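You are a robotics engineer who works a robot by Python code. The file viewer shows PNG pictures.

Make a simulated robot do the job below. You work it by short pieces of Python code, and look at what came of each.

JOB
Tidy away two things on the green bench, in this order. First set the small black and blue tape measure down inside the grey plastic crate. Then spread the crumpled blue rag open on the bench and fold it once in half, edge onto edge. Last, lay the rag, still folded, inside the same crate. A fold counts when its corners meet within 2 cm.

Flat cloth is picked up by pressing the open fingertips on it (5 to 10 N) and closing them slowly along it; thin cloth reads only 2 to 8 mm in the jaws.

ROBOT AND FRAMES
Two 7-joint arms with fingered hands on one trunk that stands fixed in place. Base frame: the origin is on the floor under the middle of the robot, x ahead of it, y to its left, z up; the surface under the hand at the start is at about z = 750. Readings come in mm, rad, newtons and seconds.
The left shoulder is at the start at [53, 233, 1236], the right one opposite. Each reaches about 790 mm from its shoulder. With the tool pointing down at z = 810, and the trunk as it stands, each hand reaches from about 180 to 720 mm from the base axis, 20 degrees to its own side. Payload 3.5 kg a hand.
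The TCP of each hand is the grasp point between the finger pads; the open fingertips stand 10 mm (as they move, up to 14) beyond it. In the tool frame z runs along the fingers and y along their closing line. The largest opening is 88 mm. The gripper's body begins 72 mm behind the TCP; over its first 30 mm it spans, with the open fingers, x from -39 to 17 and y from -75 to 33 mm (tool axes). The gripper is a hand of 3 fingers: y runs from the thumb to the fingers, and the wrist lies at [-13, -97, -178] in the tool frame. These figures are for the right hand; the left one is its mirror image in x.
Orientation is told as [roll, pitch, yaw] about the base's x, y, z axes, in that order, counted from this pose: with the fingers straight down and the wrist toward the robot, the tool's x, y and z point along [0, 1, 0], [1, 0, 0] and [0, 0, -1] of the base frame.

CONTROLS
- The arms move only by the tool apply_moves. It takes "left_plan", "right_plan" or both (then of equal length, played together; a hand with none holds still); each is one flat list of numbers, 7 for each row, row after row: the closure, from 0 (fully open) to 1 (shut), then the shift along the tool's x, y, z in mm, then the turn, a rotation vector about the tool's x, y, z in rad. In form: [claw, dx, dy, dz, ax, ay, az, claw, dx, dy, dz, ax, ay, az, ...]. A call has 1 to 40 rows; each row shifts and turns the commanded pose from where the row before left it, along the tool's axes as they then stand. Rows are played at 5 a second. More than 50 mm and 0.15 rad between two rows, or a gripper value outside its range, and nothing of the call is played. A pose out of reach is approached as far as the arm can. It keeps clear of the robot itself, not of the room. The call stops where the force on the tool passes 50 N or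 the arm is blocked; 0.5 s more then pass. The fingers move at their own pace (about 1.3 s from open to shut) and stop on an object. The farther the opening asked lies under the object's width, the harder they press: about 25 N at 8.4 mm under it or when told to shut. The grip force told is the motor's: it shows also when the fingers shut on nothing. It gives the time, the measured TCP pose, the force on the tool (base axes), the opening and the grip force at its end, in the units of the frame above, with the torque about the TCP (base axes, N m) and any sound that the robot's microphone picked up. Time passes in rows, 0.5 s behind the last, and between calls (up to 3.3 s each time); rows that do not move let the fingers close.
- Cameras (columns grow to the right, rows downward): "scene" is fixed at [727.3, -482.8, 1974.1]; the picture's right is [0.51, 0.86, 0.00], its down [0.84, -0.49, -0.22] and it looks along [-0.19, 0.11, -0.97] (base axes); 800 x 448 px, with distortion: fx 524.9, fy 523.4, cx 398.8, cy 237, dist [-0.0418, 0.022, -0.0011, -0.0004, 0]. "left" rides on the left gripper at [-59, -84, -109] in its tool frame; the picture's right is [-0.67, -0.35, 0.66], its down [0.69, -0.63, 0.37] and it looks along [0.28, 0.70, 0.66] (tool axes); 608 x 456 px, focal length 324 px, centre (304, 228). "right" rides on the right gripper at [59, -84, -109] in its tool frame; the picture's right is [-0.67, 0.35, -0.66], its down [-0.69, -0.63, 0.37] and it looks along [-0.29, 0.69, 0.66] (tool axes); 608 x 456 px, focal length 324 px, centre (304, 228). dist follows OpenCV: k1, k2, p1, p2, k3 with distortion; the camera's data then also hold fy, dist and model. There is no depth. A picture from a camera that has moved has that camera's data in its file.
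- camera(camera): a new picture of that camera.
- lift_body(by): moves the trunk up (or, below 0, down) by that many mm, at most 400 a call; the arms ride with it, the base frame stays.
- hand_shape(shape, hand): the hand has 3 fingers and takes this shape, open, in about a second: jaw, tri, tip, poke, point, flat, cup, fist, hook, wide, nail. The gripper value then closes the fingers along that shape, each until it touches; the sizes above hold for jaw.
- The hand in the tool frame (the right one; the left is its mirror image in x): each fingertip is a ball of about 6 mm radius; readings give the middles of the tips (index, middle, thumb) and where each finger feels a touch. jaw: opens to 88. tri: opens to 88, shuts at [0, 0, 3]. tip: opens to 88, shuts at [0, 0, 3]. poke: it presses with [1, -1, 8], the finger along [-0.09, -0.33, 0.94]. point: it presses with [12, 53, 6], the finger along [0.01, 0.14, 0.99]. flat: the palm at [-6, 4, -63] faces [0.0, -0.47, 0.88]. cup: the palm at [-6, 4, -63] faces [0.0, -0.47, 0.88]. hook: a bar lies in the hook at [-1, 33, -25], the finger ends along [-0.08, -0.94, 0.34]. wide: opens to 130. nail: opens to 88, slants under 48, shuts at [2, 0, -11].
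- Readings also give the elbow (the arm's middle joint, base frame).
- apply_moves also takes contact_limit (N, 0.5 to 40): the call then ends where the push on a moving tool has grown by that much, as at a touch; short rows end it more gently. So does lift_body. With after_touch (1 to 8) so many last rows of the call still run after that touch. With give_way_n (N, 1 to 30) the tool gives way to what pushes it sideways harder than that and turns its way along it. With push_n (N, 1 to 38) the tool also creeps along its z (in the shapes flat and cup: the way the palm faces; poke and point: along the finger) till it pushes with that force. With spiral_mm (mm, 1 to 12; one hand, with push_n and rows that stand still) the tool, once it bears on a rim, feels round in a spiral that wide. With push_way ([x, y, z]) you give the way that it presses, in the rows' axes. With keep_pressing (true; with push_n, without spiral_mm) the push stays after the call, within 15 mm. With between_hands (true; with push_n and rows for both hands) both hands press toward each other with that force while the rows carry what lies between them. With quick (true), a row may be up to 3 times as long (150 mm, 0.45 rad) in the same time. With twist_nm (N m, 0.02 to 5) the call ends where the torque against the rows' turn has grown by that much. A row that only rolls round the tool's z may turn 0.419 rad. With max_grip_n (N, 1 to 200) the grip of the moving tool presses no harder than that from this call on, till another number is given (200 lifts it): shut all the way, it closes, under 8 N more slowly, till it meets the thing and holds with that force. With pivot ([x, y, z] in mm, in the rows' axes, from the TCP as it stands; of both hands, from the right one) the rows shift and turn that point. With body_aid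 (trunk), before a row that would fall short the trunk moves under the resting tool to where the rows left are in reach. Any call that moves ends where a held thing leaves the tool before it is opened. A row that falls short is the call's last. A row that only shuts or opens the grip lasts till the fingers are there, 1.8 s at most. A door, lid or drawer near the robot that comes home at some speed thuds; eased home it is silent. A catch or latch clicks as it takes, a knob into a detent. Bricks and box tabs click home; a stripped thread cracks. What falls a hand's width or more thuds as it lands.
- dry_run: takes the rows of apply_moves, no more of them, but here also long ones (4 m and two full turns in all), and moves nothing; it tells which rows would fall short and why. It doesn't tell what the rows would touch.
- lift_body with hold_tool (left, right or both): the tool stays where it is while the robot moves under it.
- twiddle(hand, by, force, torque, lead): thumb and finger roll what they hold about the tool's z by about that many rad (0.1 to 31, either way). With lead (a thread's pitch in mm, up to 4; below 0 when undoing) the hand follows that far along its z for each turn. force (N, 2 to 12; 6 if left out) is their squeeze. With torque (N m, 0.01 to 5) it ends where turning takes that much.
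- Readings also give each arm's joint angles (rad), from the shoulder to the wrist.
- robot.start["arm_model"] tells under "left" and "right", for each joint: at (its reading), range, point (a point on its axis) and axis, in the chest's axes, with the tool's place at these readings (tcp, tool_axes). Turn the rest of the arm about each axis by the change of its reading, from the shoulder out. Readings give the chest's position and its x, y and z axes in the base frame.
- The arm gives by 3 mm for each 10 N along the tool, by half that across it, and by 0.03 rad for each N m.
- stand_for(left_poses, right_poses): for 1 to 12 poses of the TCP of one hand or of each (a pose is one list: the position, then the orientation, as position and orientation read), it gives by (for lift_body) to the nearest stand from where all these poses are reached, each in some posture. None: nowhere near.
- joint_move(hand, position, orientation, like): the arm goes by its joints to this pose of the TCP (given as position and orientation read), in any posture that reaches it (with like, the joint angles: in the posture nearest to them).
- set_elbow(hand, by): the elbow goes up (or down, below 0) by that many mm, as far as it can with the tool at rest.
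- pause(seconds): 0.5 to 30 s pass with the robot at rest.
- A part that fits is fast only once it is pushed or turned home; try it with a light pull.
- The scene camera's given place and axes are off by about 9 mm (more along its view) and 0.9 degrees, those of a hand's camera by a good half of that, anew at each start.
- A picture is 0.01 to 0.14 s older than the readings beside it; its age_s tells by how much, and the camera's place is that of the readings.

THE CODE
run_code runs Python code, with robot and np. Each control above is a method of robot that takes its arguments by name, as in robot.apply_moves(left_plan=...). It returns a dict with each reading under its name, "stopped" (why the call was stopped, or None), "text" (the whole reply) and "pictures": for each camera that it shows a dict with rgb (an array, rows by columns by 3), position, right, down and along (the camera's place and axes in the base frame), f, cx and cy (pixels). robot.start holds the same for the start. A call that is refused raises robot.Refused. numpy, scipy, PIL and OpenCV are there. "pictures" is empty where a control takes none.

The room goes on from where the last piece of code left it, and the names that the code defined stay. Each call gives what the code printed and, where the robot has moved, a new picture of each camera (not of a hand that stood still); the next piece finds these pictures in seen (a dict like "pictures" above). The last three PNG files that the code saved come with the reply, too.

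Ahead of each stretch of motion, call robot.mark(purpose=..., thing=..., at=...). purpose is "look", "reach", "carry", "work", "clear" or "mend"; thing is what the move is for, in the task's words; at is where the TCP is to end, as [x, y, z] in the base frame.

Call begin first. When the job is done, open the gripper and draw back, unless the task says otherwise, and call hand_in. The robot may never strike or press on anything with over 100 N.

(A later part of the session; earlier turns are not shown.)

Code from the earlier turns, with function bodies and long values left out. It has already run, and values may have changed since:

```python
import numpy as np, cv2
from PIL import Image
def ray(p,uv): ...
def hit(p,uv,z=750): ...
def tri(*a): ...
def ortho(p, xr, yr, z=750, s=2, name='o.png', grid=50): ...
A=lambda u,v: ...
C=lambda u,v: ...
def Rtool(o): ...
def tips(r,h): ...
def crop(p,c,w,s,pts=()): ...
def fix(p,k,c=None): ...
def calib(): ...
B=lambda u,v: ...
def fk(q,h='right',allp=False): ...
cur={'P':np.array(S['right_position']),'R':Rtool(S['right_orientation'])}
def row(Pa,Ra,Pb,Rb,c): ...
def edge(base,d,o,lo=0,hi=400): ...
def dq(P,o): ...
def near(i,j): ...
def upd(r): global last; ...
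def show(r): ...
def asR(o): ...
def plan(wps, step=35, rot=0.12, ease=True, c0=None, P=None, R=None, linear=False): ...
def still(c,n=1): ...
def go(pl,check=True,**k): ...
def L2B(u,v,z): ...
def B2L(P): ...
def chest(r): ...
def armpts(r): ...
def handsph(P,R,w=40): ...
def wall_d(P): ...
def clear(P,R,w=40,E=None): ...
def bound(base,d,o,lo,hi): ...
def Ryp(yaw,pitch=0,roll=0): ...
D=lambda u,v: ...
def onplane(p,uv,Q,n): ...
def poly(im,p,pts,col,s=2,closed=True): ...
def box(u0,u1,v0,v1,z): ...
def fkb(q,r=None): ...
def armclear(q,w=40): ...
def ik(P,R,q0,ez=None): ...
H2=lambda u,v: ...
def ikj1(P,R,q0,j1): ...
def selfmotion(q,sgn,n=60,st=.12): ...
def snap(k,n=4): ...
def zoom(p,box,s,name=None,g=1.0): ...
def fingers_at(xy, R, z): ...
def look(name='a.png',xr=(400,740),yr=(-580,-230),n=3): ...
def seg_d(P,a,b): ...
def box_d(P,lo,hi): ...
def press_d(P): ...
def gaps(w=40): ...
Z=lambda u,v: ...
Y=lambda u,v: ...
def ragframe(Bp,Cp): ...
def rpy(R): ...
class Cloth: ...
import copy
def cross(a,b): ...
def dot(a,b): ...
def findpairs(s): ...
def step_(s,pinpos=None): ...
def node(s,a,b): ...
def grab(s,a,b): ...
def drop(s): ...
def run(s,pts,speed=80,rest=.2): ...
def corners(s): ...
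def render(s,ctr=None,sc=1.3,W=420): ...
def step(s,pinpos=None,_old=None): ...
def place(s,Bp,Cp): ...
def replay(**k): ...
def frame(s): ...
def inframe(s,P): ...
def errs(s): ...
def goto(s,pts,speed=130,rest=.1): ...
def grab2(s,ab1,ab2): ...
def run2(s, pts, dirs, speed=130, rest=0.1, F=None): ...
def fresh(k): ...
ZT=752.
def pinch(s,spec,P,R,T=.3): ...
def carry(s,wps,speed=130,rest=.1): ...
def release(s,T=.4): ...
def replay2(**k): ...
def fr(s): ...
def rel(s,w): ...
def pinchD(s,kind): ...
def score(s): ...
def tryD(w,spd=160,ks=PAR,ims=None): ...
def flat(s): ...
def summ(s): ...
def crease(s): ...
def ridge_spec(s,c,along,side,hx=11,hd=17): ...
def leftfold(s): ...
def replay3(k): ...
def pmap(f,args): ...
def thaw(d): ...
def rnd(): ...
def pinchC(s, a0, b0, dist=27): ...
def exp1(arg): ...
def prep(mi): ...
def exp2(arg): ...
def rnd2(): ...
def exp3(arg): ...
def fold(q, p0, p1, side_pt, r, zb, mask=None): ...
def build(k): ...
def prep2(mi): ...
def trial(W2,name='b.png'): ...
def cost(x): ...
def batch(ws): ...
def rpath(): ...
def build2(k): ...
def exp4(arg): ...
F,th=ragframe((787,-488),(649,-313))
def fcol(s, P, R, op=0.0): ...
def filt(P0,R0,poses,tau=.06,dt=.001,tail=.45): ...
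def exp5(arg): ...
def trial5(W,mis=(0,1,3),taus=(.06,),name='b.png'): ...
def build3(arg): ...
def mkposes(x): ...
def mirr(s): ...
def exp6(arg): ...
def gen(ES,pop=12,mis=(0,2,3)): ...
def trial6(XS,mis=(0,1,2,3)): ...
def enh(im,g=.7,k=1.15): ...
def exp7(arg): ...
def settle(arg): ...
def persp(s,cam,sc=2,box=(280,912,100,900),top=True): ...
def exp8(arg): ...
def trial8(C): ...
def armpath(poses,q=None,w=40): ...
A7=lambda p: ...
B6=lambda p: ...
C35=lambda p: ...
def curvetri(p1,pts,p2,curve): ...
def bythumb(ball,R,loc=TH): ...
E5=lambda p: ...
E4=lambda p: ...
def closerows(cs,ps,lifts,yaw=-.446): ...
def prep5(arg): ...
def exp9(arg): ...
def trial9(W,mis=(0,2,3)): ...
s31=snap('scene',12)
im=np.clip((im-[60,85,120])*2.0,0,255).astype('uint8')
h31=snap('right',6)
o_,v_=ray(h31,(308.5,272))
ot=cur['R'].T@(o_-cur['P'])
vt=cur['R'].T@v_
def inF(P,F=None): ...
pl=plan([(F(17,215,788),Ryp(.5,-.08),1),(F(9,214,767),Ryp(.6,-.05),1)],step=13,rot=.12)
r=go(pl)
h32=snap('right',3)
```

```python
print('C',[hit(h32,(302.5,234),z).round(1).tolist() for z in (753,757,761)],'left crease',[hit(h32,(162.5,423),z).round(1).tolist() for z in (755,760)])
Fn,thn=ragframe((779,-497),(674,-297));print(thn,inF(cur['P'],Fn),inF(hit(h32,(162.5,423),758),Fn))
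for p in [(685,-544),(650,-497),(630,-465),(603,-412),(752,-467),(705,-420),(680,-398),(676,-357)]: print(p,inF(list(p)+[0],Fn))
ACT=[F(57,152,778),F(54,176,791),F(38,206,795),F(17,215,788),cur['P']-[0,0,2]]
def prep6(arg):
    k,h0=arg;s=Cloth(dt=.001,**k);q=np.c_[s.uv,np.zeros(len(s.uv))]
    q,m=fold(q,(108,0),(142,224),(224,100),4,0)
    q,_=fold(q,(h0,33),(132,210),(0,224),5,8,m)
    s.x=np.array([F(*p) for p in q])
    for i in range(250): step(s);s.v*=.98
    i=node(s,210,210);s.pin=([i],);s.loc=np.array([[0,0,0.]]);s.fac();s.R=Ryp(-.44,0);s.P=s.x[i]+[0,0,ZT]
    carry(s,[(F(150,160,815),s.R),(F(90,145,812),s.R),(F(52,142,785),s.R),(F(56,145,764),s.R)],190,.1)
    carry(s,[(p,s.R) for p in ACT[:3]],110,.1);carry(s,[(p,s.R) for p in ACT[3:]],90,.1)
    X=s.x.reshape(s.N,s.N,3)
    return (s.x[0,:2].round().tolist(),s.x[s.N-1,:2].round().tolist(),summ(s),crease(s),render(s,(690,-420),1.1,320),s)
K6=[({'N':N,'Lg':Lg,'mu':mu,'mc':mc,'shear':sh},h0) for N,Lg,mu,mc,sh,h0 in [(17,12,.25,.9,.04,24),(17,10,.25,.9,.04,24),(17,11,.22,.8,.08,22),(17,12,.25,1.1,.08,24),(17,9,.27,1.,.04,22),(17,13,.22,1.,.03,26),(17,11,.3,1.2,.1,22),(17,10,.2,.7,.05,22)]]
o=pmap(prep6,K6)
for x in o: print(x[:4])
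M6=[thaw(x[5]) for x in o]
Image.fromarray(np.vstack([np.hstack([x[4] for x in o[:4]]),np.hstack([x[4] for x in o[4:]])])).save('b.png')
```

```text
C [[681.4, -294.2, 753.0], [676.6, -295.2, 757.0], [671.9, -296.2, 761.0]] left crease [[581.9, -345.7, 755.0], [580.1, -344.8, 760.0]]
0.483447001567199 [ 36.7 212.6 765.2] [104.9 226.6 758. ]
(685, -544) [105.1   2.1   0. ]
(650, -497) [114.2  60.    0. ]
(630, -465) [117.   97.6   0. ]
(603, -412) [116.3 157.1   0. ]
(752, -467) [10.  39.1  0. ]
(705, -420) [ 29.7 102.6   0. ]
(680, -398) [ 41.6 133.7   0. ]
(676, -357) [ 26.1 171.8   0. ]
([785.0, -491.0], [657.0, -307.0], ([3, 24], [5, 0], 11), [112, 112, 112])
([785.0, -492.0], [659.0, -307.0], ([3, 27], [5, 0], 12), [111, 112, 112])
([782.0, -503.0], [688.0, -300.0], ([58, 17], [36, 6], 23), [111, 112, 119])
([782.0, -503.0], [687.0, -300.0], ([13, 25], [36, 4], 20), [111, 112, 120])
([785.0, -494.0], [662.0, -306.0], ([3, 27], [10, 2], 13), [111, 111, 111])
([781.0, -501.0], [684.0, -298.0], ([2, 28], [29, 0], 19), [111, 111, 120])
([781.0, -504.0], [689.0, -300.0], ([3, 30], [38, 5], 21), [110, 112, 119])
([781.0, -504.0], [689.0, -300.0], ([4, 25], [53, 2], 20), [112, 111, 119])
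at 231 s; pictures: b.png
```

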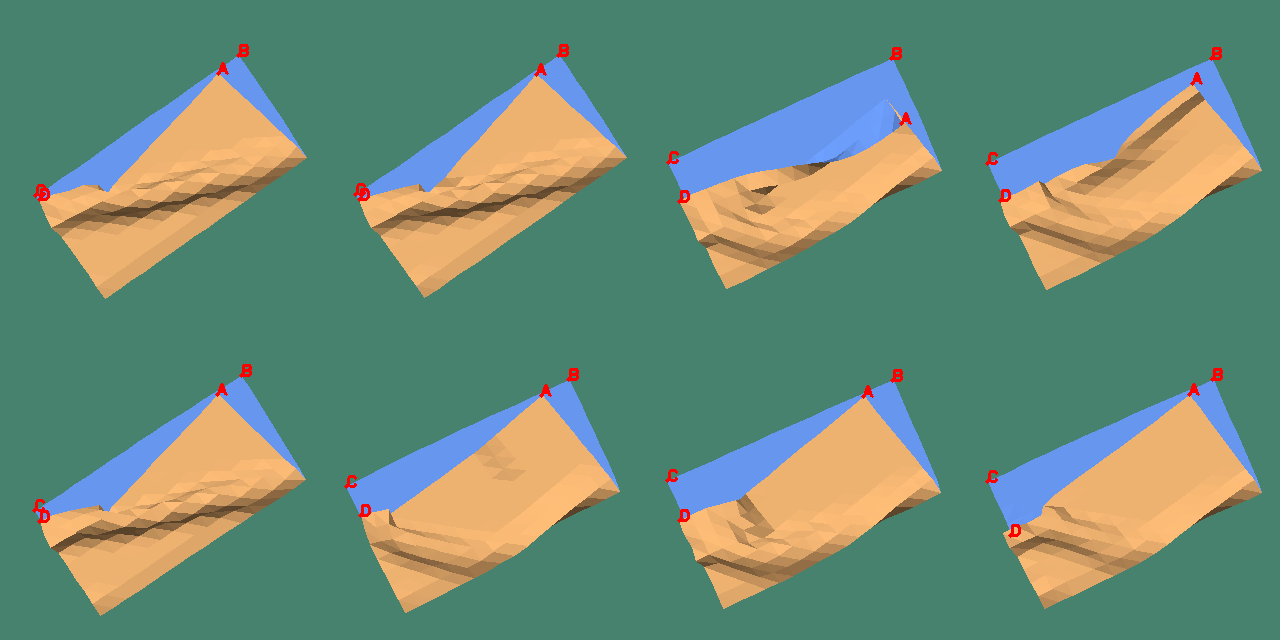

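```python
def crease5(s):
    q=np.array([inframe(s,p) for p in s.x]);k=s.uv[:,0]<165
    return [round(float(q[k&(abs(s.uv[:,1]-b)<7.1),0].max())) for b in (0,56,112,168,224)]
def exp10(arg):
    mi,w1,w2=arg;s=copy.deepcopy(M6[mi]);B0=s.x[[0,s.N-1]].copy();Fm,_=fr(s);carry(s,[(Fm(*p),s.R) for p in w1],140,.08);c1=crease5(s);im=render(s,(690,-420),.8,250)
    Fm,_=fr(s);carry(s,[(Fm(*p),s.R) for p in w2],140,.05);sl=round(float(np.linalg.norm(s.x[[0,s.N-1]]-B0,axis=1).max()));release(s,.25)
    return (c1,summ(s)[:2],round(mirr(s)),sl,np.vstack([im,render(s,(690,-420),.8,250)]))
def trial10(W,mis=(3,5,6)):
    o=pmap(exp10,[(mi,)+w for w in W for mi in mis]);n=len(mis)
    for i in range(len(W)): print(i,[x[:4] for x in o[n*i:n*i+n]])
    r_=[np.hstack([x[4] for x in o[n*i:n*i+n]]) for i in range(len(W))]
    if len(r_)%2: r_.append(r_[0]*0)
    h=len(r_)//2;Image.fromarray(np.hstack([np.vstack(r_[:h]),np.vstack(r_[h:])])).save('b.png')
trial10([([(45,200,795),(50,190,828)],[(22,205,800),(12,211,764)]),
         ([(45,195,800),(55,175,845)],[(22,200,805),(12,211,764)]),
         ([(50,195,805),(70,175,860)],[(25,200,815),(12,211,764)]),
         ([(35,195,790),(25,180,815)],[(10,195,795),(12,211,764)]),
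         ([(35,185,790),(25,155,830)],[(8,185,800),(12,211,764)]),
         ([(45,205,800),(60,205,845)],[(25,212,815),(12,211,764)])])
```

```text
0 [([111, 112, 123, 118, 111], ([3, 27], [3, -8]), 20, 8), ([111, 112, 123, 120, 112], ([3, 28], [1, -8]), 20, 10), ([110, 112, 123, 119, 112], ([2, 30], [15, -3]), 23, 13)]
1 [([111, 112, 124, 114, 98], ([3, 27], [3, -8]), 20, 8), ([111, 112, 124, 115, 98], ([3, 28], [1, -8]), 20, 9), ([110, 112, 124, 114, 99], ([2, 30], [12, -3]), 23, 11)]
2 [([111, 112, 124, 112, 95], ([3, 27], [5, -7]), 21, 8), ([111, 112, 124, 112, 95], ([3, 28], [1, -9]), 20, 9), ([110, 112, 122, 112, 95], ([2, 30], [7, -8]), 21, 8)]
3 [([111, 112, 123, 114, 107], ([10, 25], [30, -1]), 23, 30), ([111, 112, 122, 115, 106], ([3, 28], [-1, -17]), 22, 16), ([110, 112, 122, 112, 107], ([2, 30], [9, -17]), 22, 15)]
4 [([111, 112, 124, 119, 104], ([6, 26], [11, -8]), 21, 61), ([111, 112, 124, 109, 91], ([2, 26], [-10, -37]), 25, 7), ([110, 112, 123, 109, 88], ([2, 30], [6, -11]), 21, 11)]
5 [([110, 112, 122, 115, 111], ([3, 33], [37, -14]), 32, 28), ([110, 113, 124, 118, 111], ([2, 32], [8, -25]), 28, 28), ([109, 112, 122, 115, 111], ([2, 33], [30, 2]), 29, 28)]
at 231 s; pictures: b.png
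```

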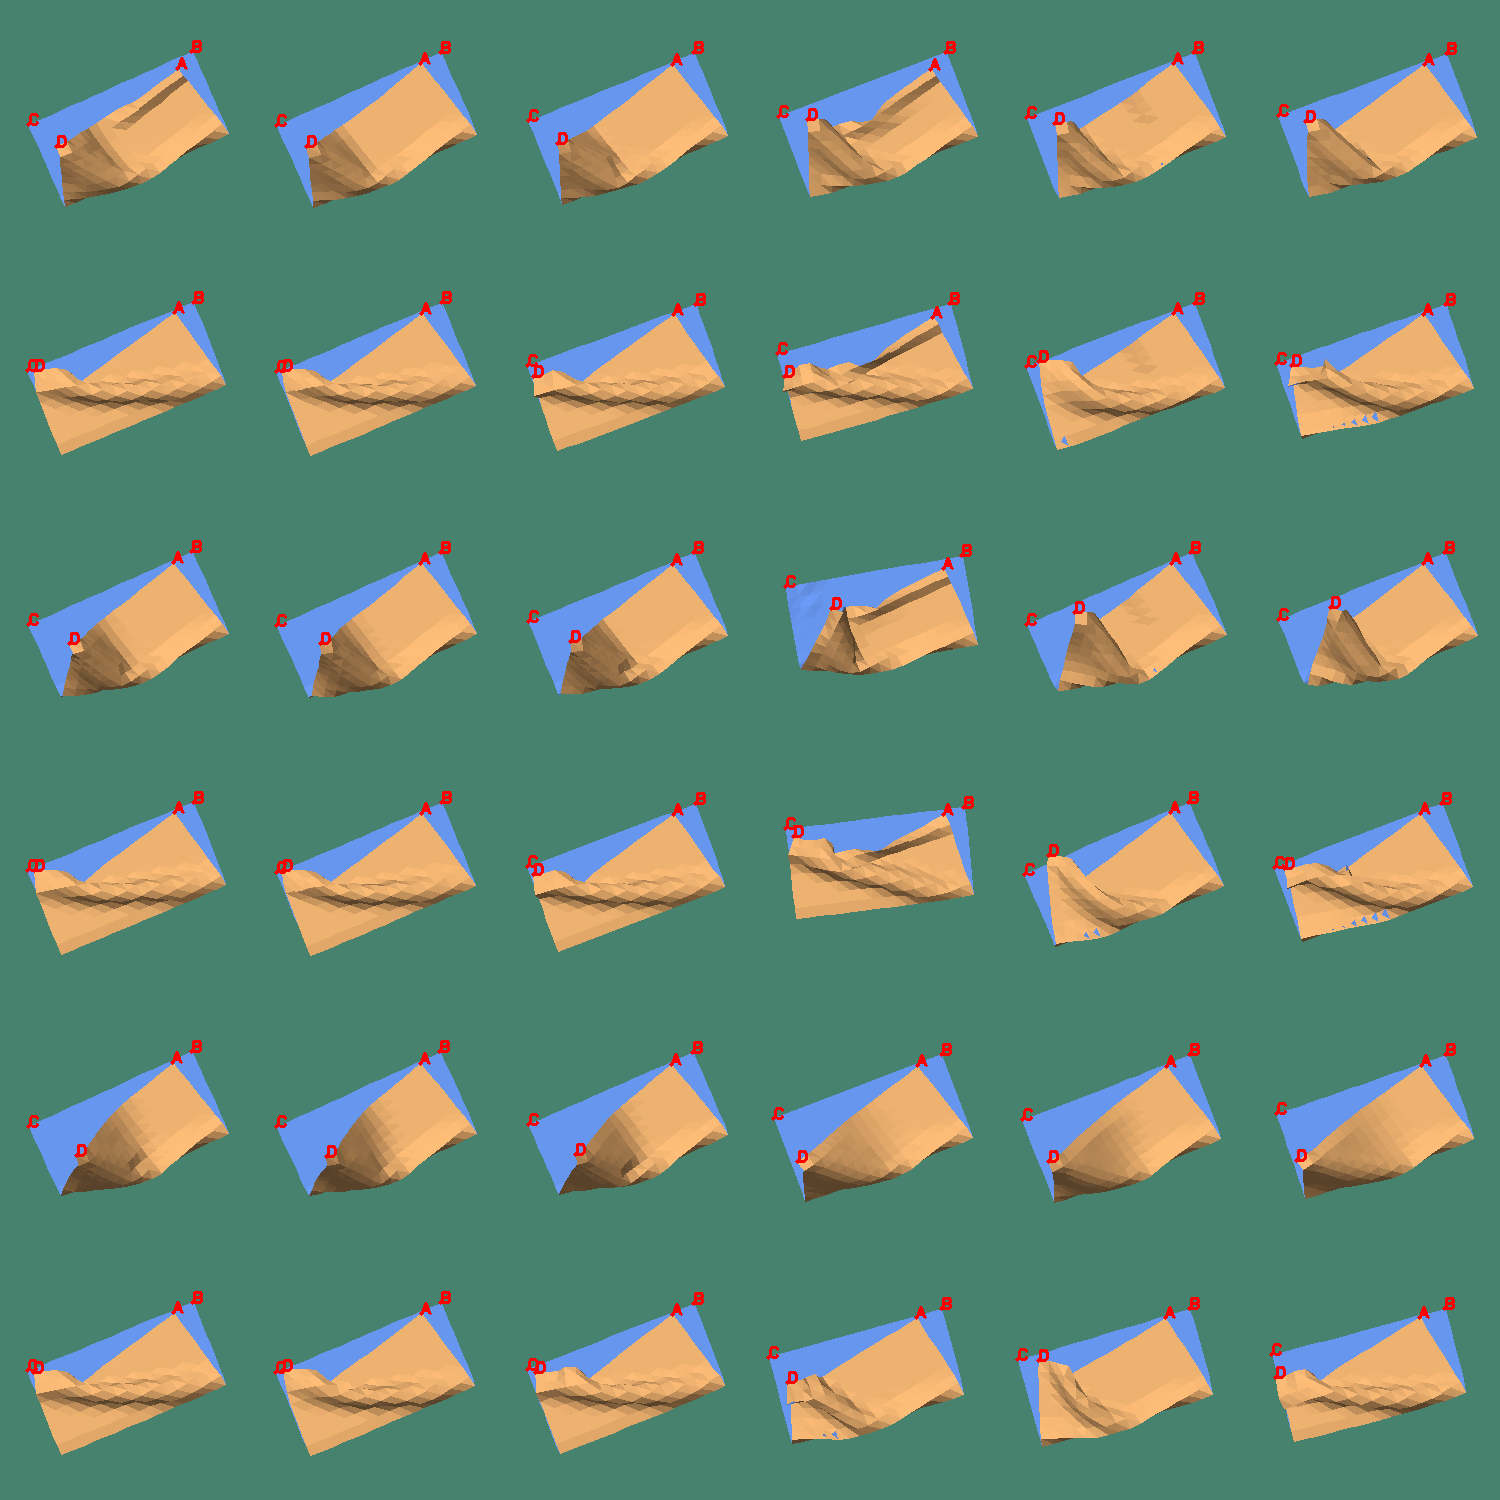

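```python
robot.mark(purpose='mend',thing='blue rag',at=[float(x) for x in Fn(52,182,840)])
pl=plan([(Fn(45,198,798),Ryp(.45,-.05),1),(Fn(52,182,840),Ryp(.3,-.05),1)],step=20,rot=.12);print(len(pl)//7,gaps(10))
r=go(pl);print(r['right_fingertips'])
s33=look('a.png',(500,840),(-600,-260),5);h33=snap('right',3);Image.fromarray(enh(h33['rgb'])).resize((1216,912),Image.BICUBIC).save('b.png')
```

```text
6 [66, 70, 64, 60, 58, 58]
t 232.9 stopped None P [647.7, -358.8, 841.5] o [-0.002, -0.054, 0.296] F [-0.5, 0.0, -0.7] w 2.8 g 14.0 elbow [286.3, -510.9, 955.7]
   right joints allow a turn about the tool's z of: [1.745, -1.222]
[[5.2, 5.4, 3.2], [-9.0, 6.6, 1.8], [-1.6, -3.5, -0.1]]
at 234 s; pictures: scene, right, a.png, b.png
```

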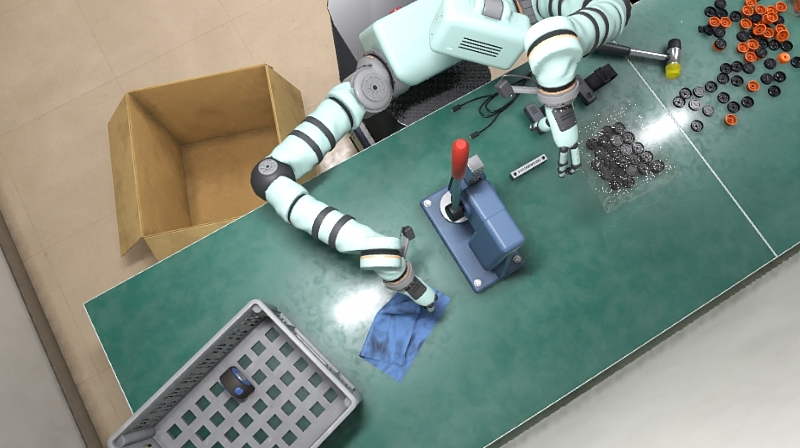

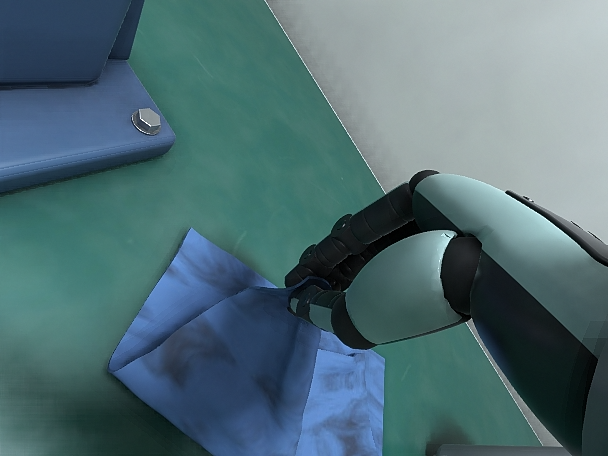

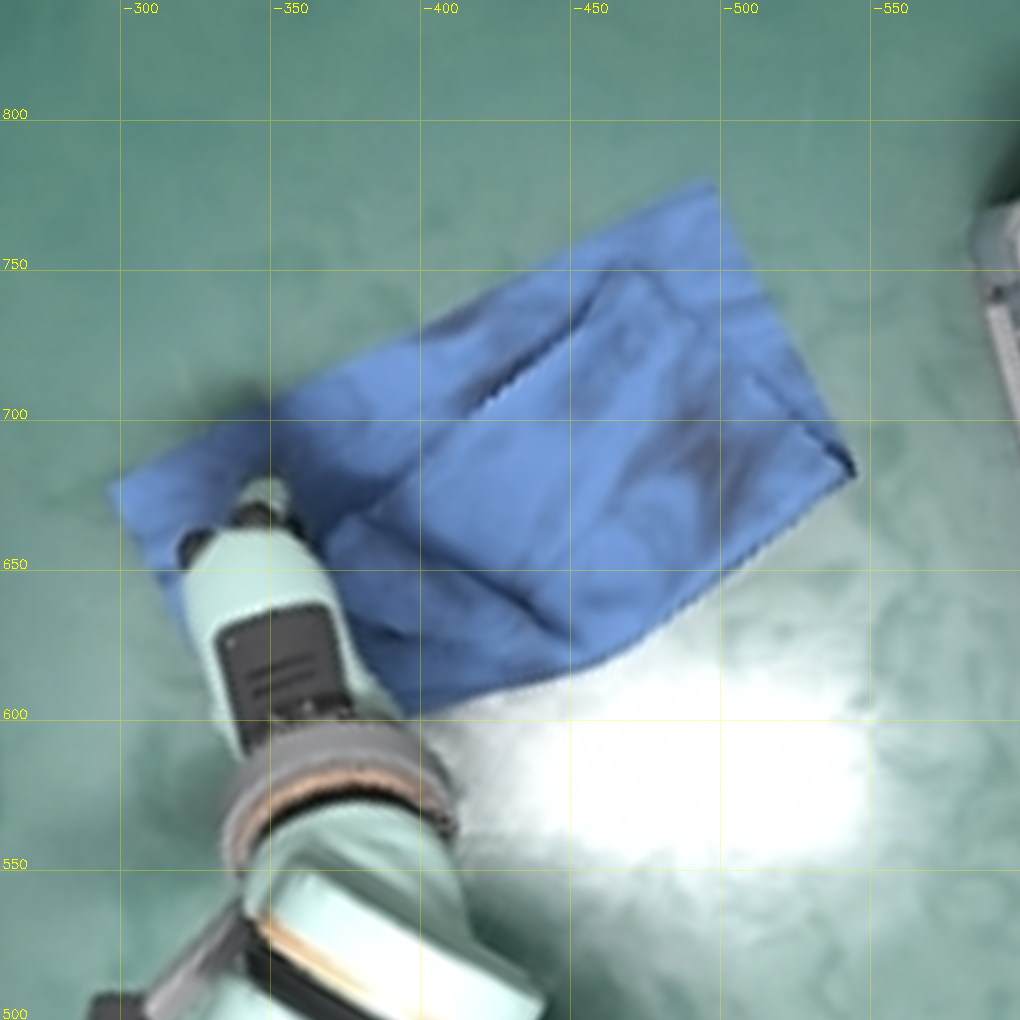

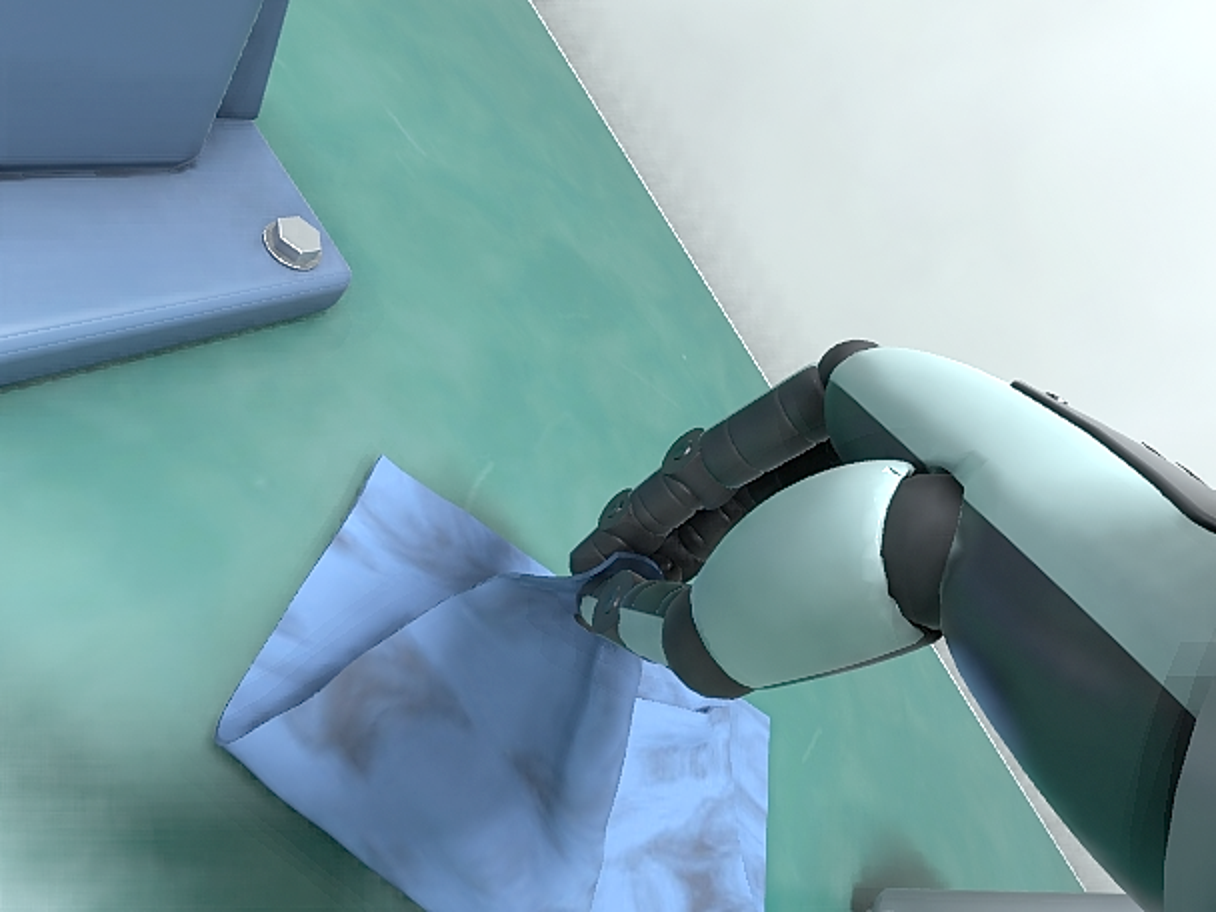

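```python
Fn,thn=ragframe((780,-497),(677,-295.5))
robot.mark(purpose='work',thing='blue rag',at=[float(x) for x in Fn(13,214,767)])
pl=plan([(Fn(23,201,804),Ryp(.4,-.05),1),(Fn(13,214,767),Ryp(.45,-.05),1)],step=19,rot=.12);print(len(pl)//7,gaps(10))
r=go(pl);print(r['right_fingertips'])
s34=look('a.png',(500,840),(-600,-260),5);h34=snap('right',3);Image.fromarray(enh(h34['rgb'])).resize((1216,912),Image.BICUBIC).save('b.png')
```

```text
6 [52, 47, 46, 47, 53, 50]
t 235.1 stopped None P [670.8, -312.6, 766.5] o [-0.001, -0.045, 0.454] F [-0.7, -0.1, 0.3] w 2.4 g 14.3 elbow [319.6, -498.5, 923.2]
   right joints allow a turn about the tool's z of: [1.745, -1.396]
[[5.7, 4.6, 2.7], [-9.0, 6.6, 1.8], [-1.6, -3.5, -0.1]]
at 235 s; pictures: scene, right, a.png, b.png
```

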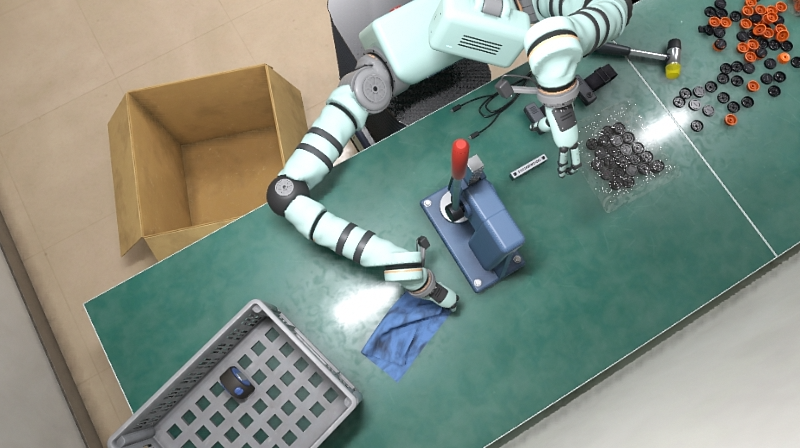

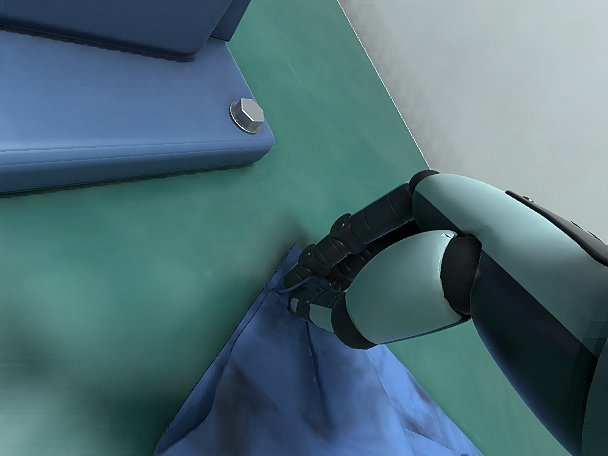

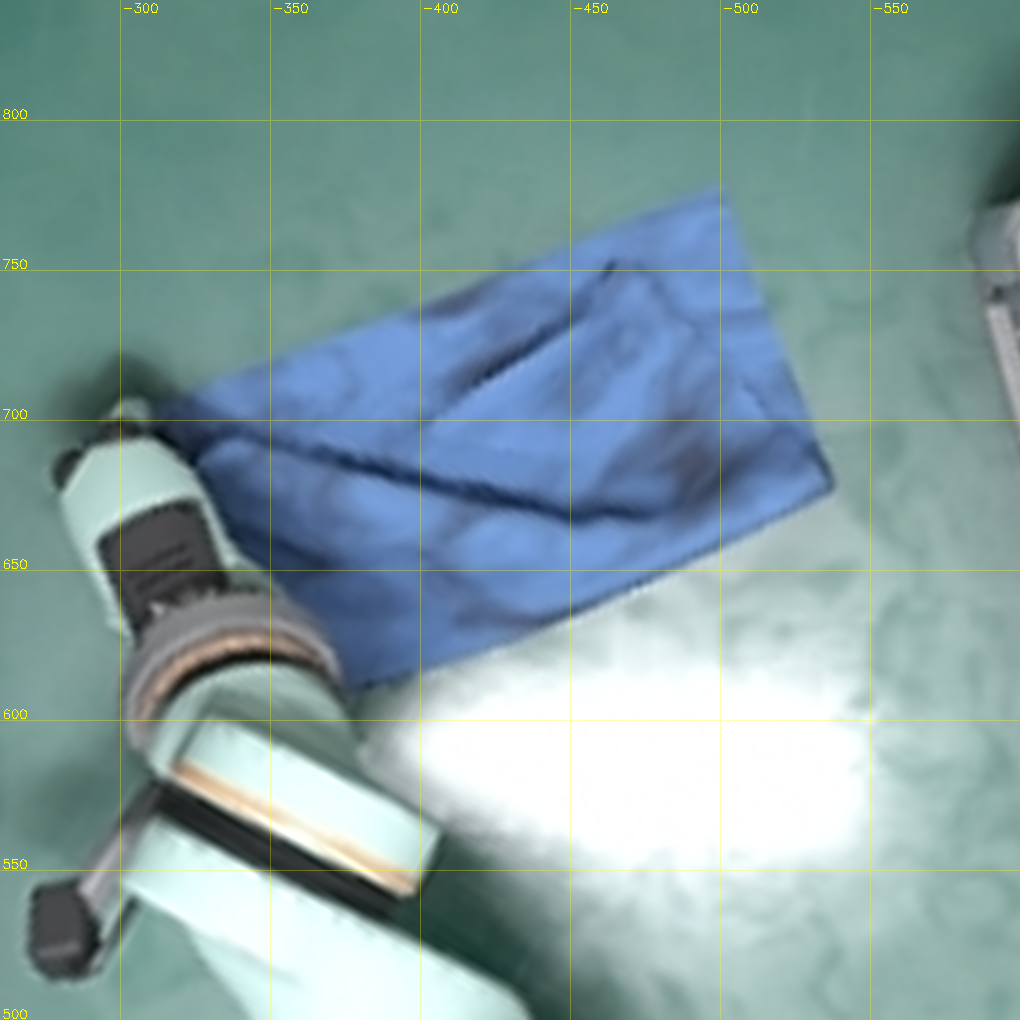

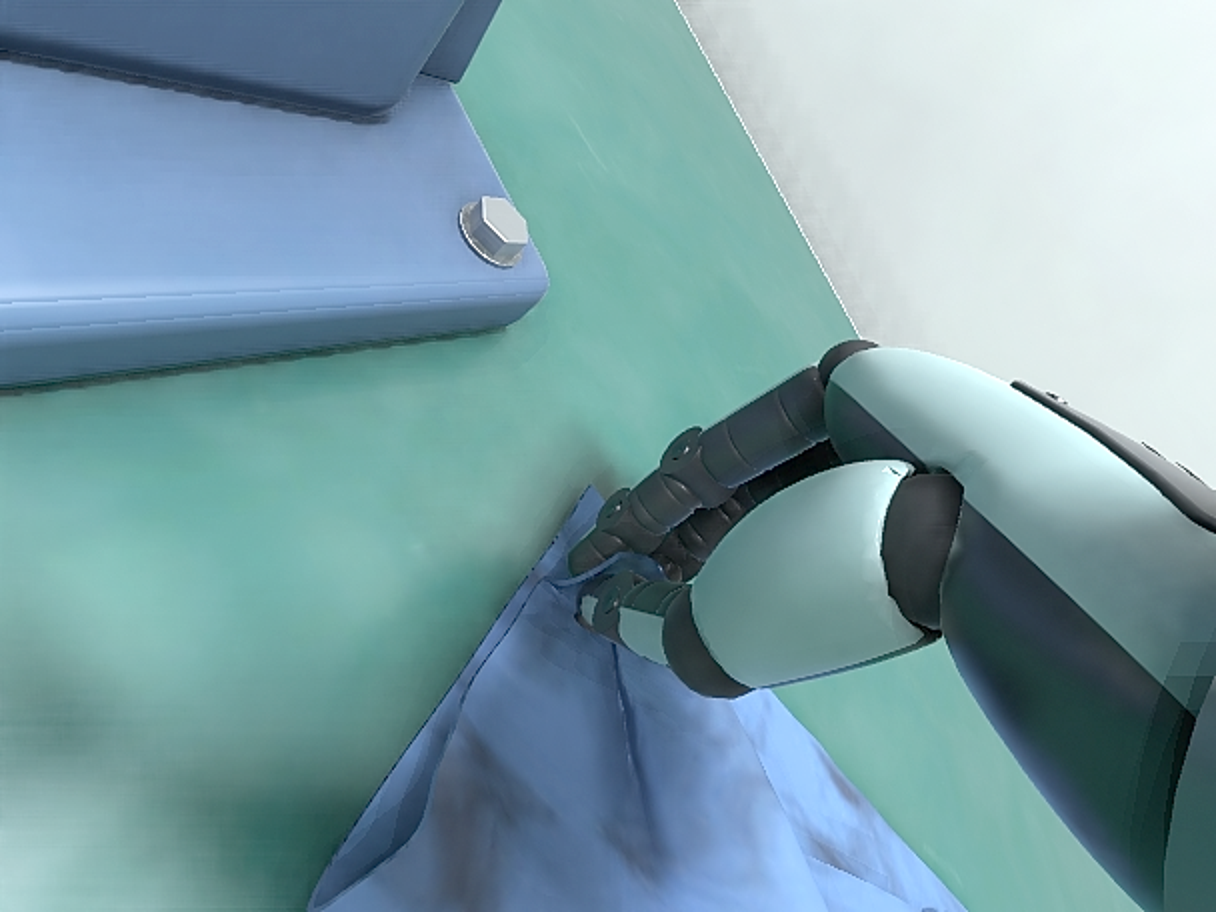

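```python
P0_=cur['P'].copy();R0_=cur['R'].copy();yv=R0_[:,1]*[1,1,0]
robot.mark(purpose='clear',thing='blue rag',at=[float(x) for x in P0_+yv*16+[0,0,30]])
rows_=[];Pa=P0_
for c,f_,z in [(.93,4,-1.5),(.86,9,-2.5),(.79,14,-2.5),(.76,16,-2.5),(.76,16,0),(.76,16,12),(.76,16,30)]:
    Pb=P0_+yv*f_+[0,0,z];rows_+=row(Pa,R0_,Pb,R0_,c);Pa=Pb
Ph=np.array([728,-470,803.])
pl2=plan([(Pa+[8,-25,12],Ryp(.45,-.05),.76),(Ph,Ryp(.5,-.08),.76)],step=38,P=Pa,R=R0_);print(gaps(35),armpath(plan.poses)[0][-1])
r=go([float(x) for x in rows_]);robot.mark(purpose='reach',thing='blue rag',at=[float(x) for x in Ph])
pl2=plan([(Pa+[8,-25,12],Ryp(.45,-.05),.76),(Ph,Ryp(.5,-.08),.76)],step=38);r=go(pl2);print(r['right_fingertips'])
s35=look('a.png',(520,840),(-580,-260),6);h35=snap('right',4);Image.fromarray(enh(h35['rgb'])).resize((1520,1140),Image.BICUBIC).save('b.png')
```

```text
[49, 80, 114, 97, 60, 41] (np.float64(0.0), 188, 45, [362, -477, 911])
t 237.1 stopped None P [686.1, -306.0, 797.3] o [0.0, -0.045, 0.454] F [-1.0, 0.3, 1.2] w 30.7 g 0.1 elbow [337.4, -491.1, 924.7]
   right joints allow a turn about the tool's z of: [2.443, -1.396]
t 238.7 stopped None P [727.2, -471.8, 803.0] o [0.001, -0.084, 0.502] F [0.6, 0.5, 0.9] w 30.7 g 0.0 elbow [356.2, -480.9, 915.9]
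   right joints allow a turn about the tool's z of: [2.443, -0.349]
[[5.0, 20.9, 2.6], [-9.4, 20.5, 3.1], [-0.4, -22.1, 2.7]]
at 239 s; pictures: scene, right, a.png, b.png
```

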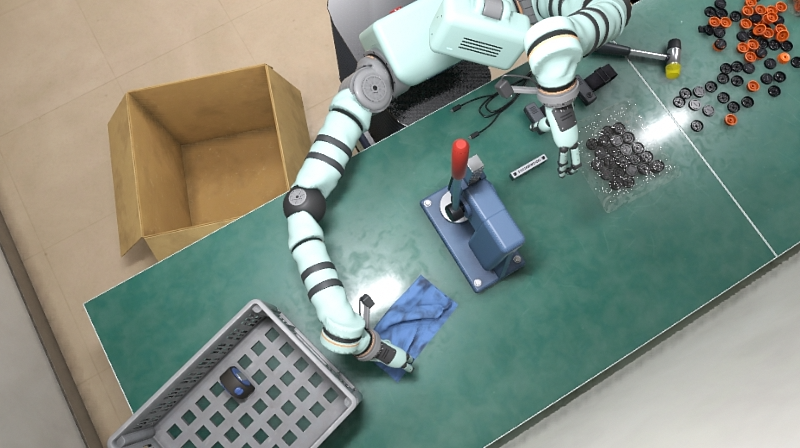

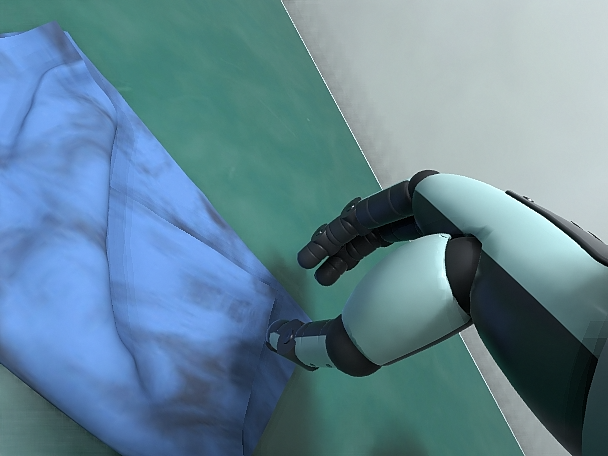

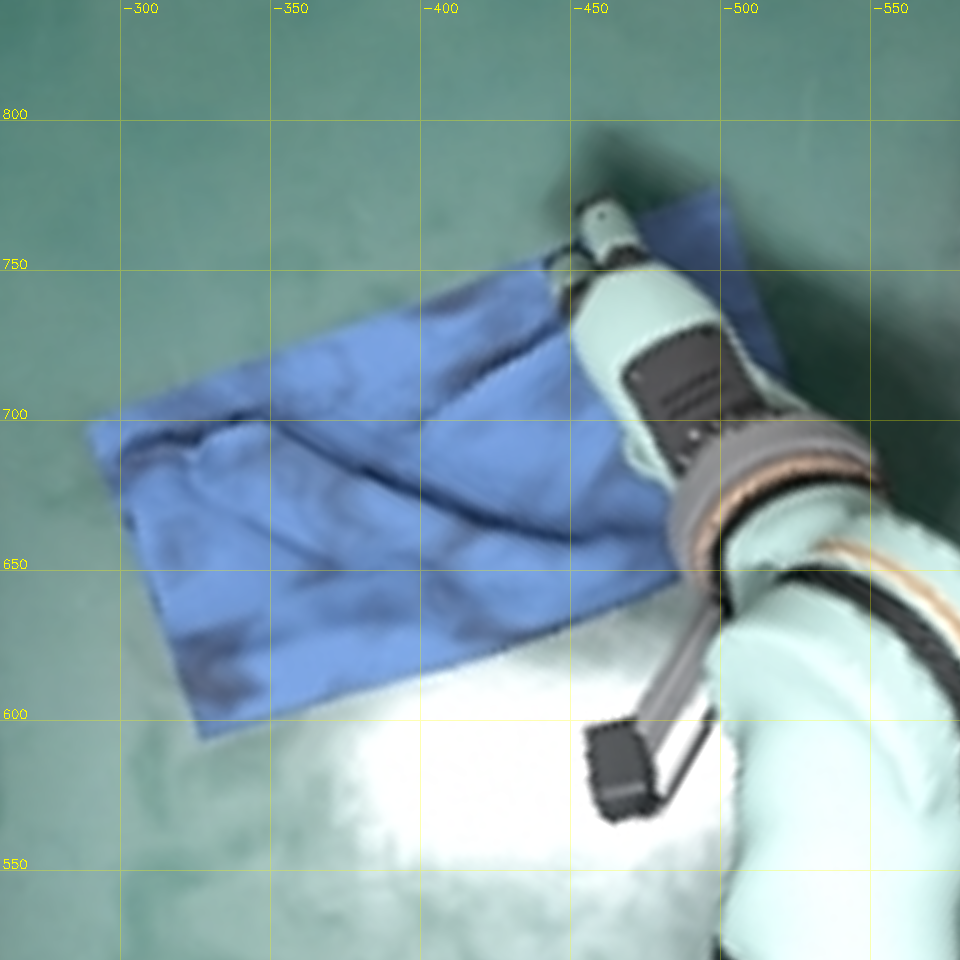

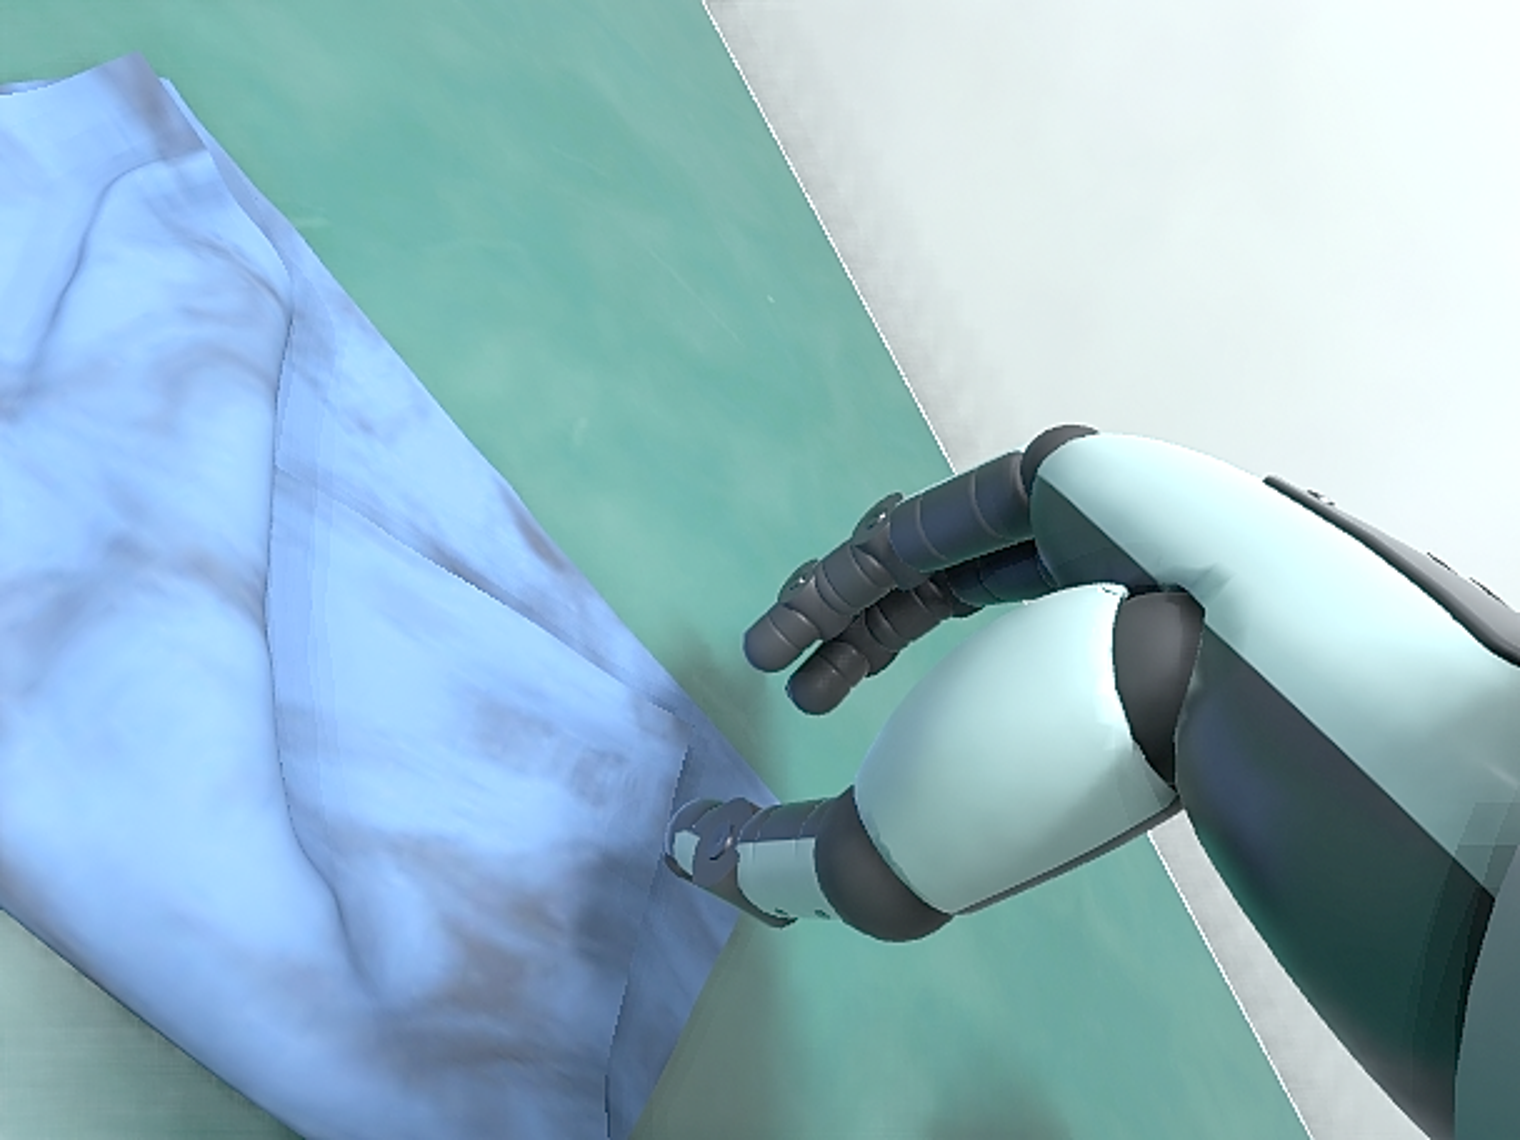

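```python
h35=snap('right',8)
Image.fromarray(enh(h35['rgb'][200:400,150:350],.9,1.5)).resize((1200,1200),Image.BICUBIC).save('b.png')
ortho(s34,(680,790),(-520,-400),z=760,s=9,name='a.png',grid=10)
im=np.array(Image.open('a.png')).astype(float);im=np.clip((im-[60,85,120])*2.0,0,255).astype('uint8');Image.fromarray(im).save('a.png')
for nm,p in (('A',(692,722)),('e1',(600,672)),('e2',(480,590)),('e3',(345,505)),('r1',(660,860)),('r2',(607,1080)),('D',(140,53)),('C',(168,78)),('far',(690,700)),('far2',(780,802)),('right',(742,915))):
    print(nm,[hit(h35,np.array(p)/2.5-.5,z)[:2].round(1).tolist() for z in (753,757,761,765,769)])
```

```text
A [[762.4, -464.6], [758.6, -464.5], [754.7, -464.5], [750.9, -464.4], [747.0, -464.3]]
e1 [[742.4, -444.1], [739.1, -444.6], [735.8, -445.1], [732.5, -445.6], [729.2, -446.0]]
e2 [[721.8, -417.4], [719.0, -418.6], [716.2, -419.8], [713.4, -421.0], [710.7, -422.1]]
e3 [[701.0, -393.1], [698.8, -394.9], [696.6, -396.7], [694.4, -398.5], [692.1, -400.4]]
r1 [[735.2, -488.6], [732.0, -487.9], [728.9, -487.2], [725.8, -486.5], [722.7, -485.8]]
r2 [[702.6, -516.7], [700.3, -515.3], [698.1, -513.8], [695.8, -512.4], [693.5, -510.9]]
D [[699.8, -279.9], [697.6, -284.7], [695.4, -289.5], [693.2, -294.3], [691.0, -299.1]]
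C [[703.4, -285.3], [701.1, -290.0], [698.8, -294.6], [696.5, -299.3], [694.3, -304.0]]
far [[765.1, -459.4], [761.2, -459.4], [757.3, -459.5], [753.4, -459.6], [749.5, -459.7]]
far2 [[778.7, -494.1], [774.4, -493.2], [770.2, -492.4], [765.9, -491.5], [761.6, -490.7]]
right [[750.0, -510.1], [746.5, -508.8], [742.9, -507.5], [739.4, -506.3], [735.9, -505.0]]
at 239 s; pictures: b.png, a.png
```

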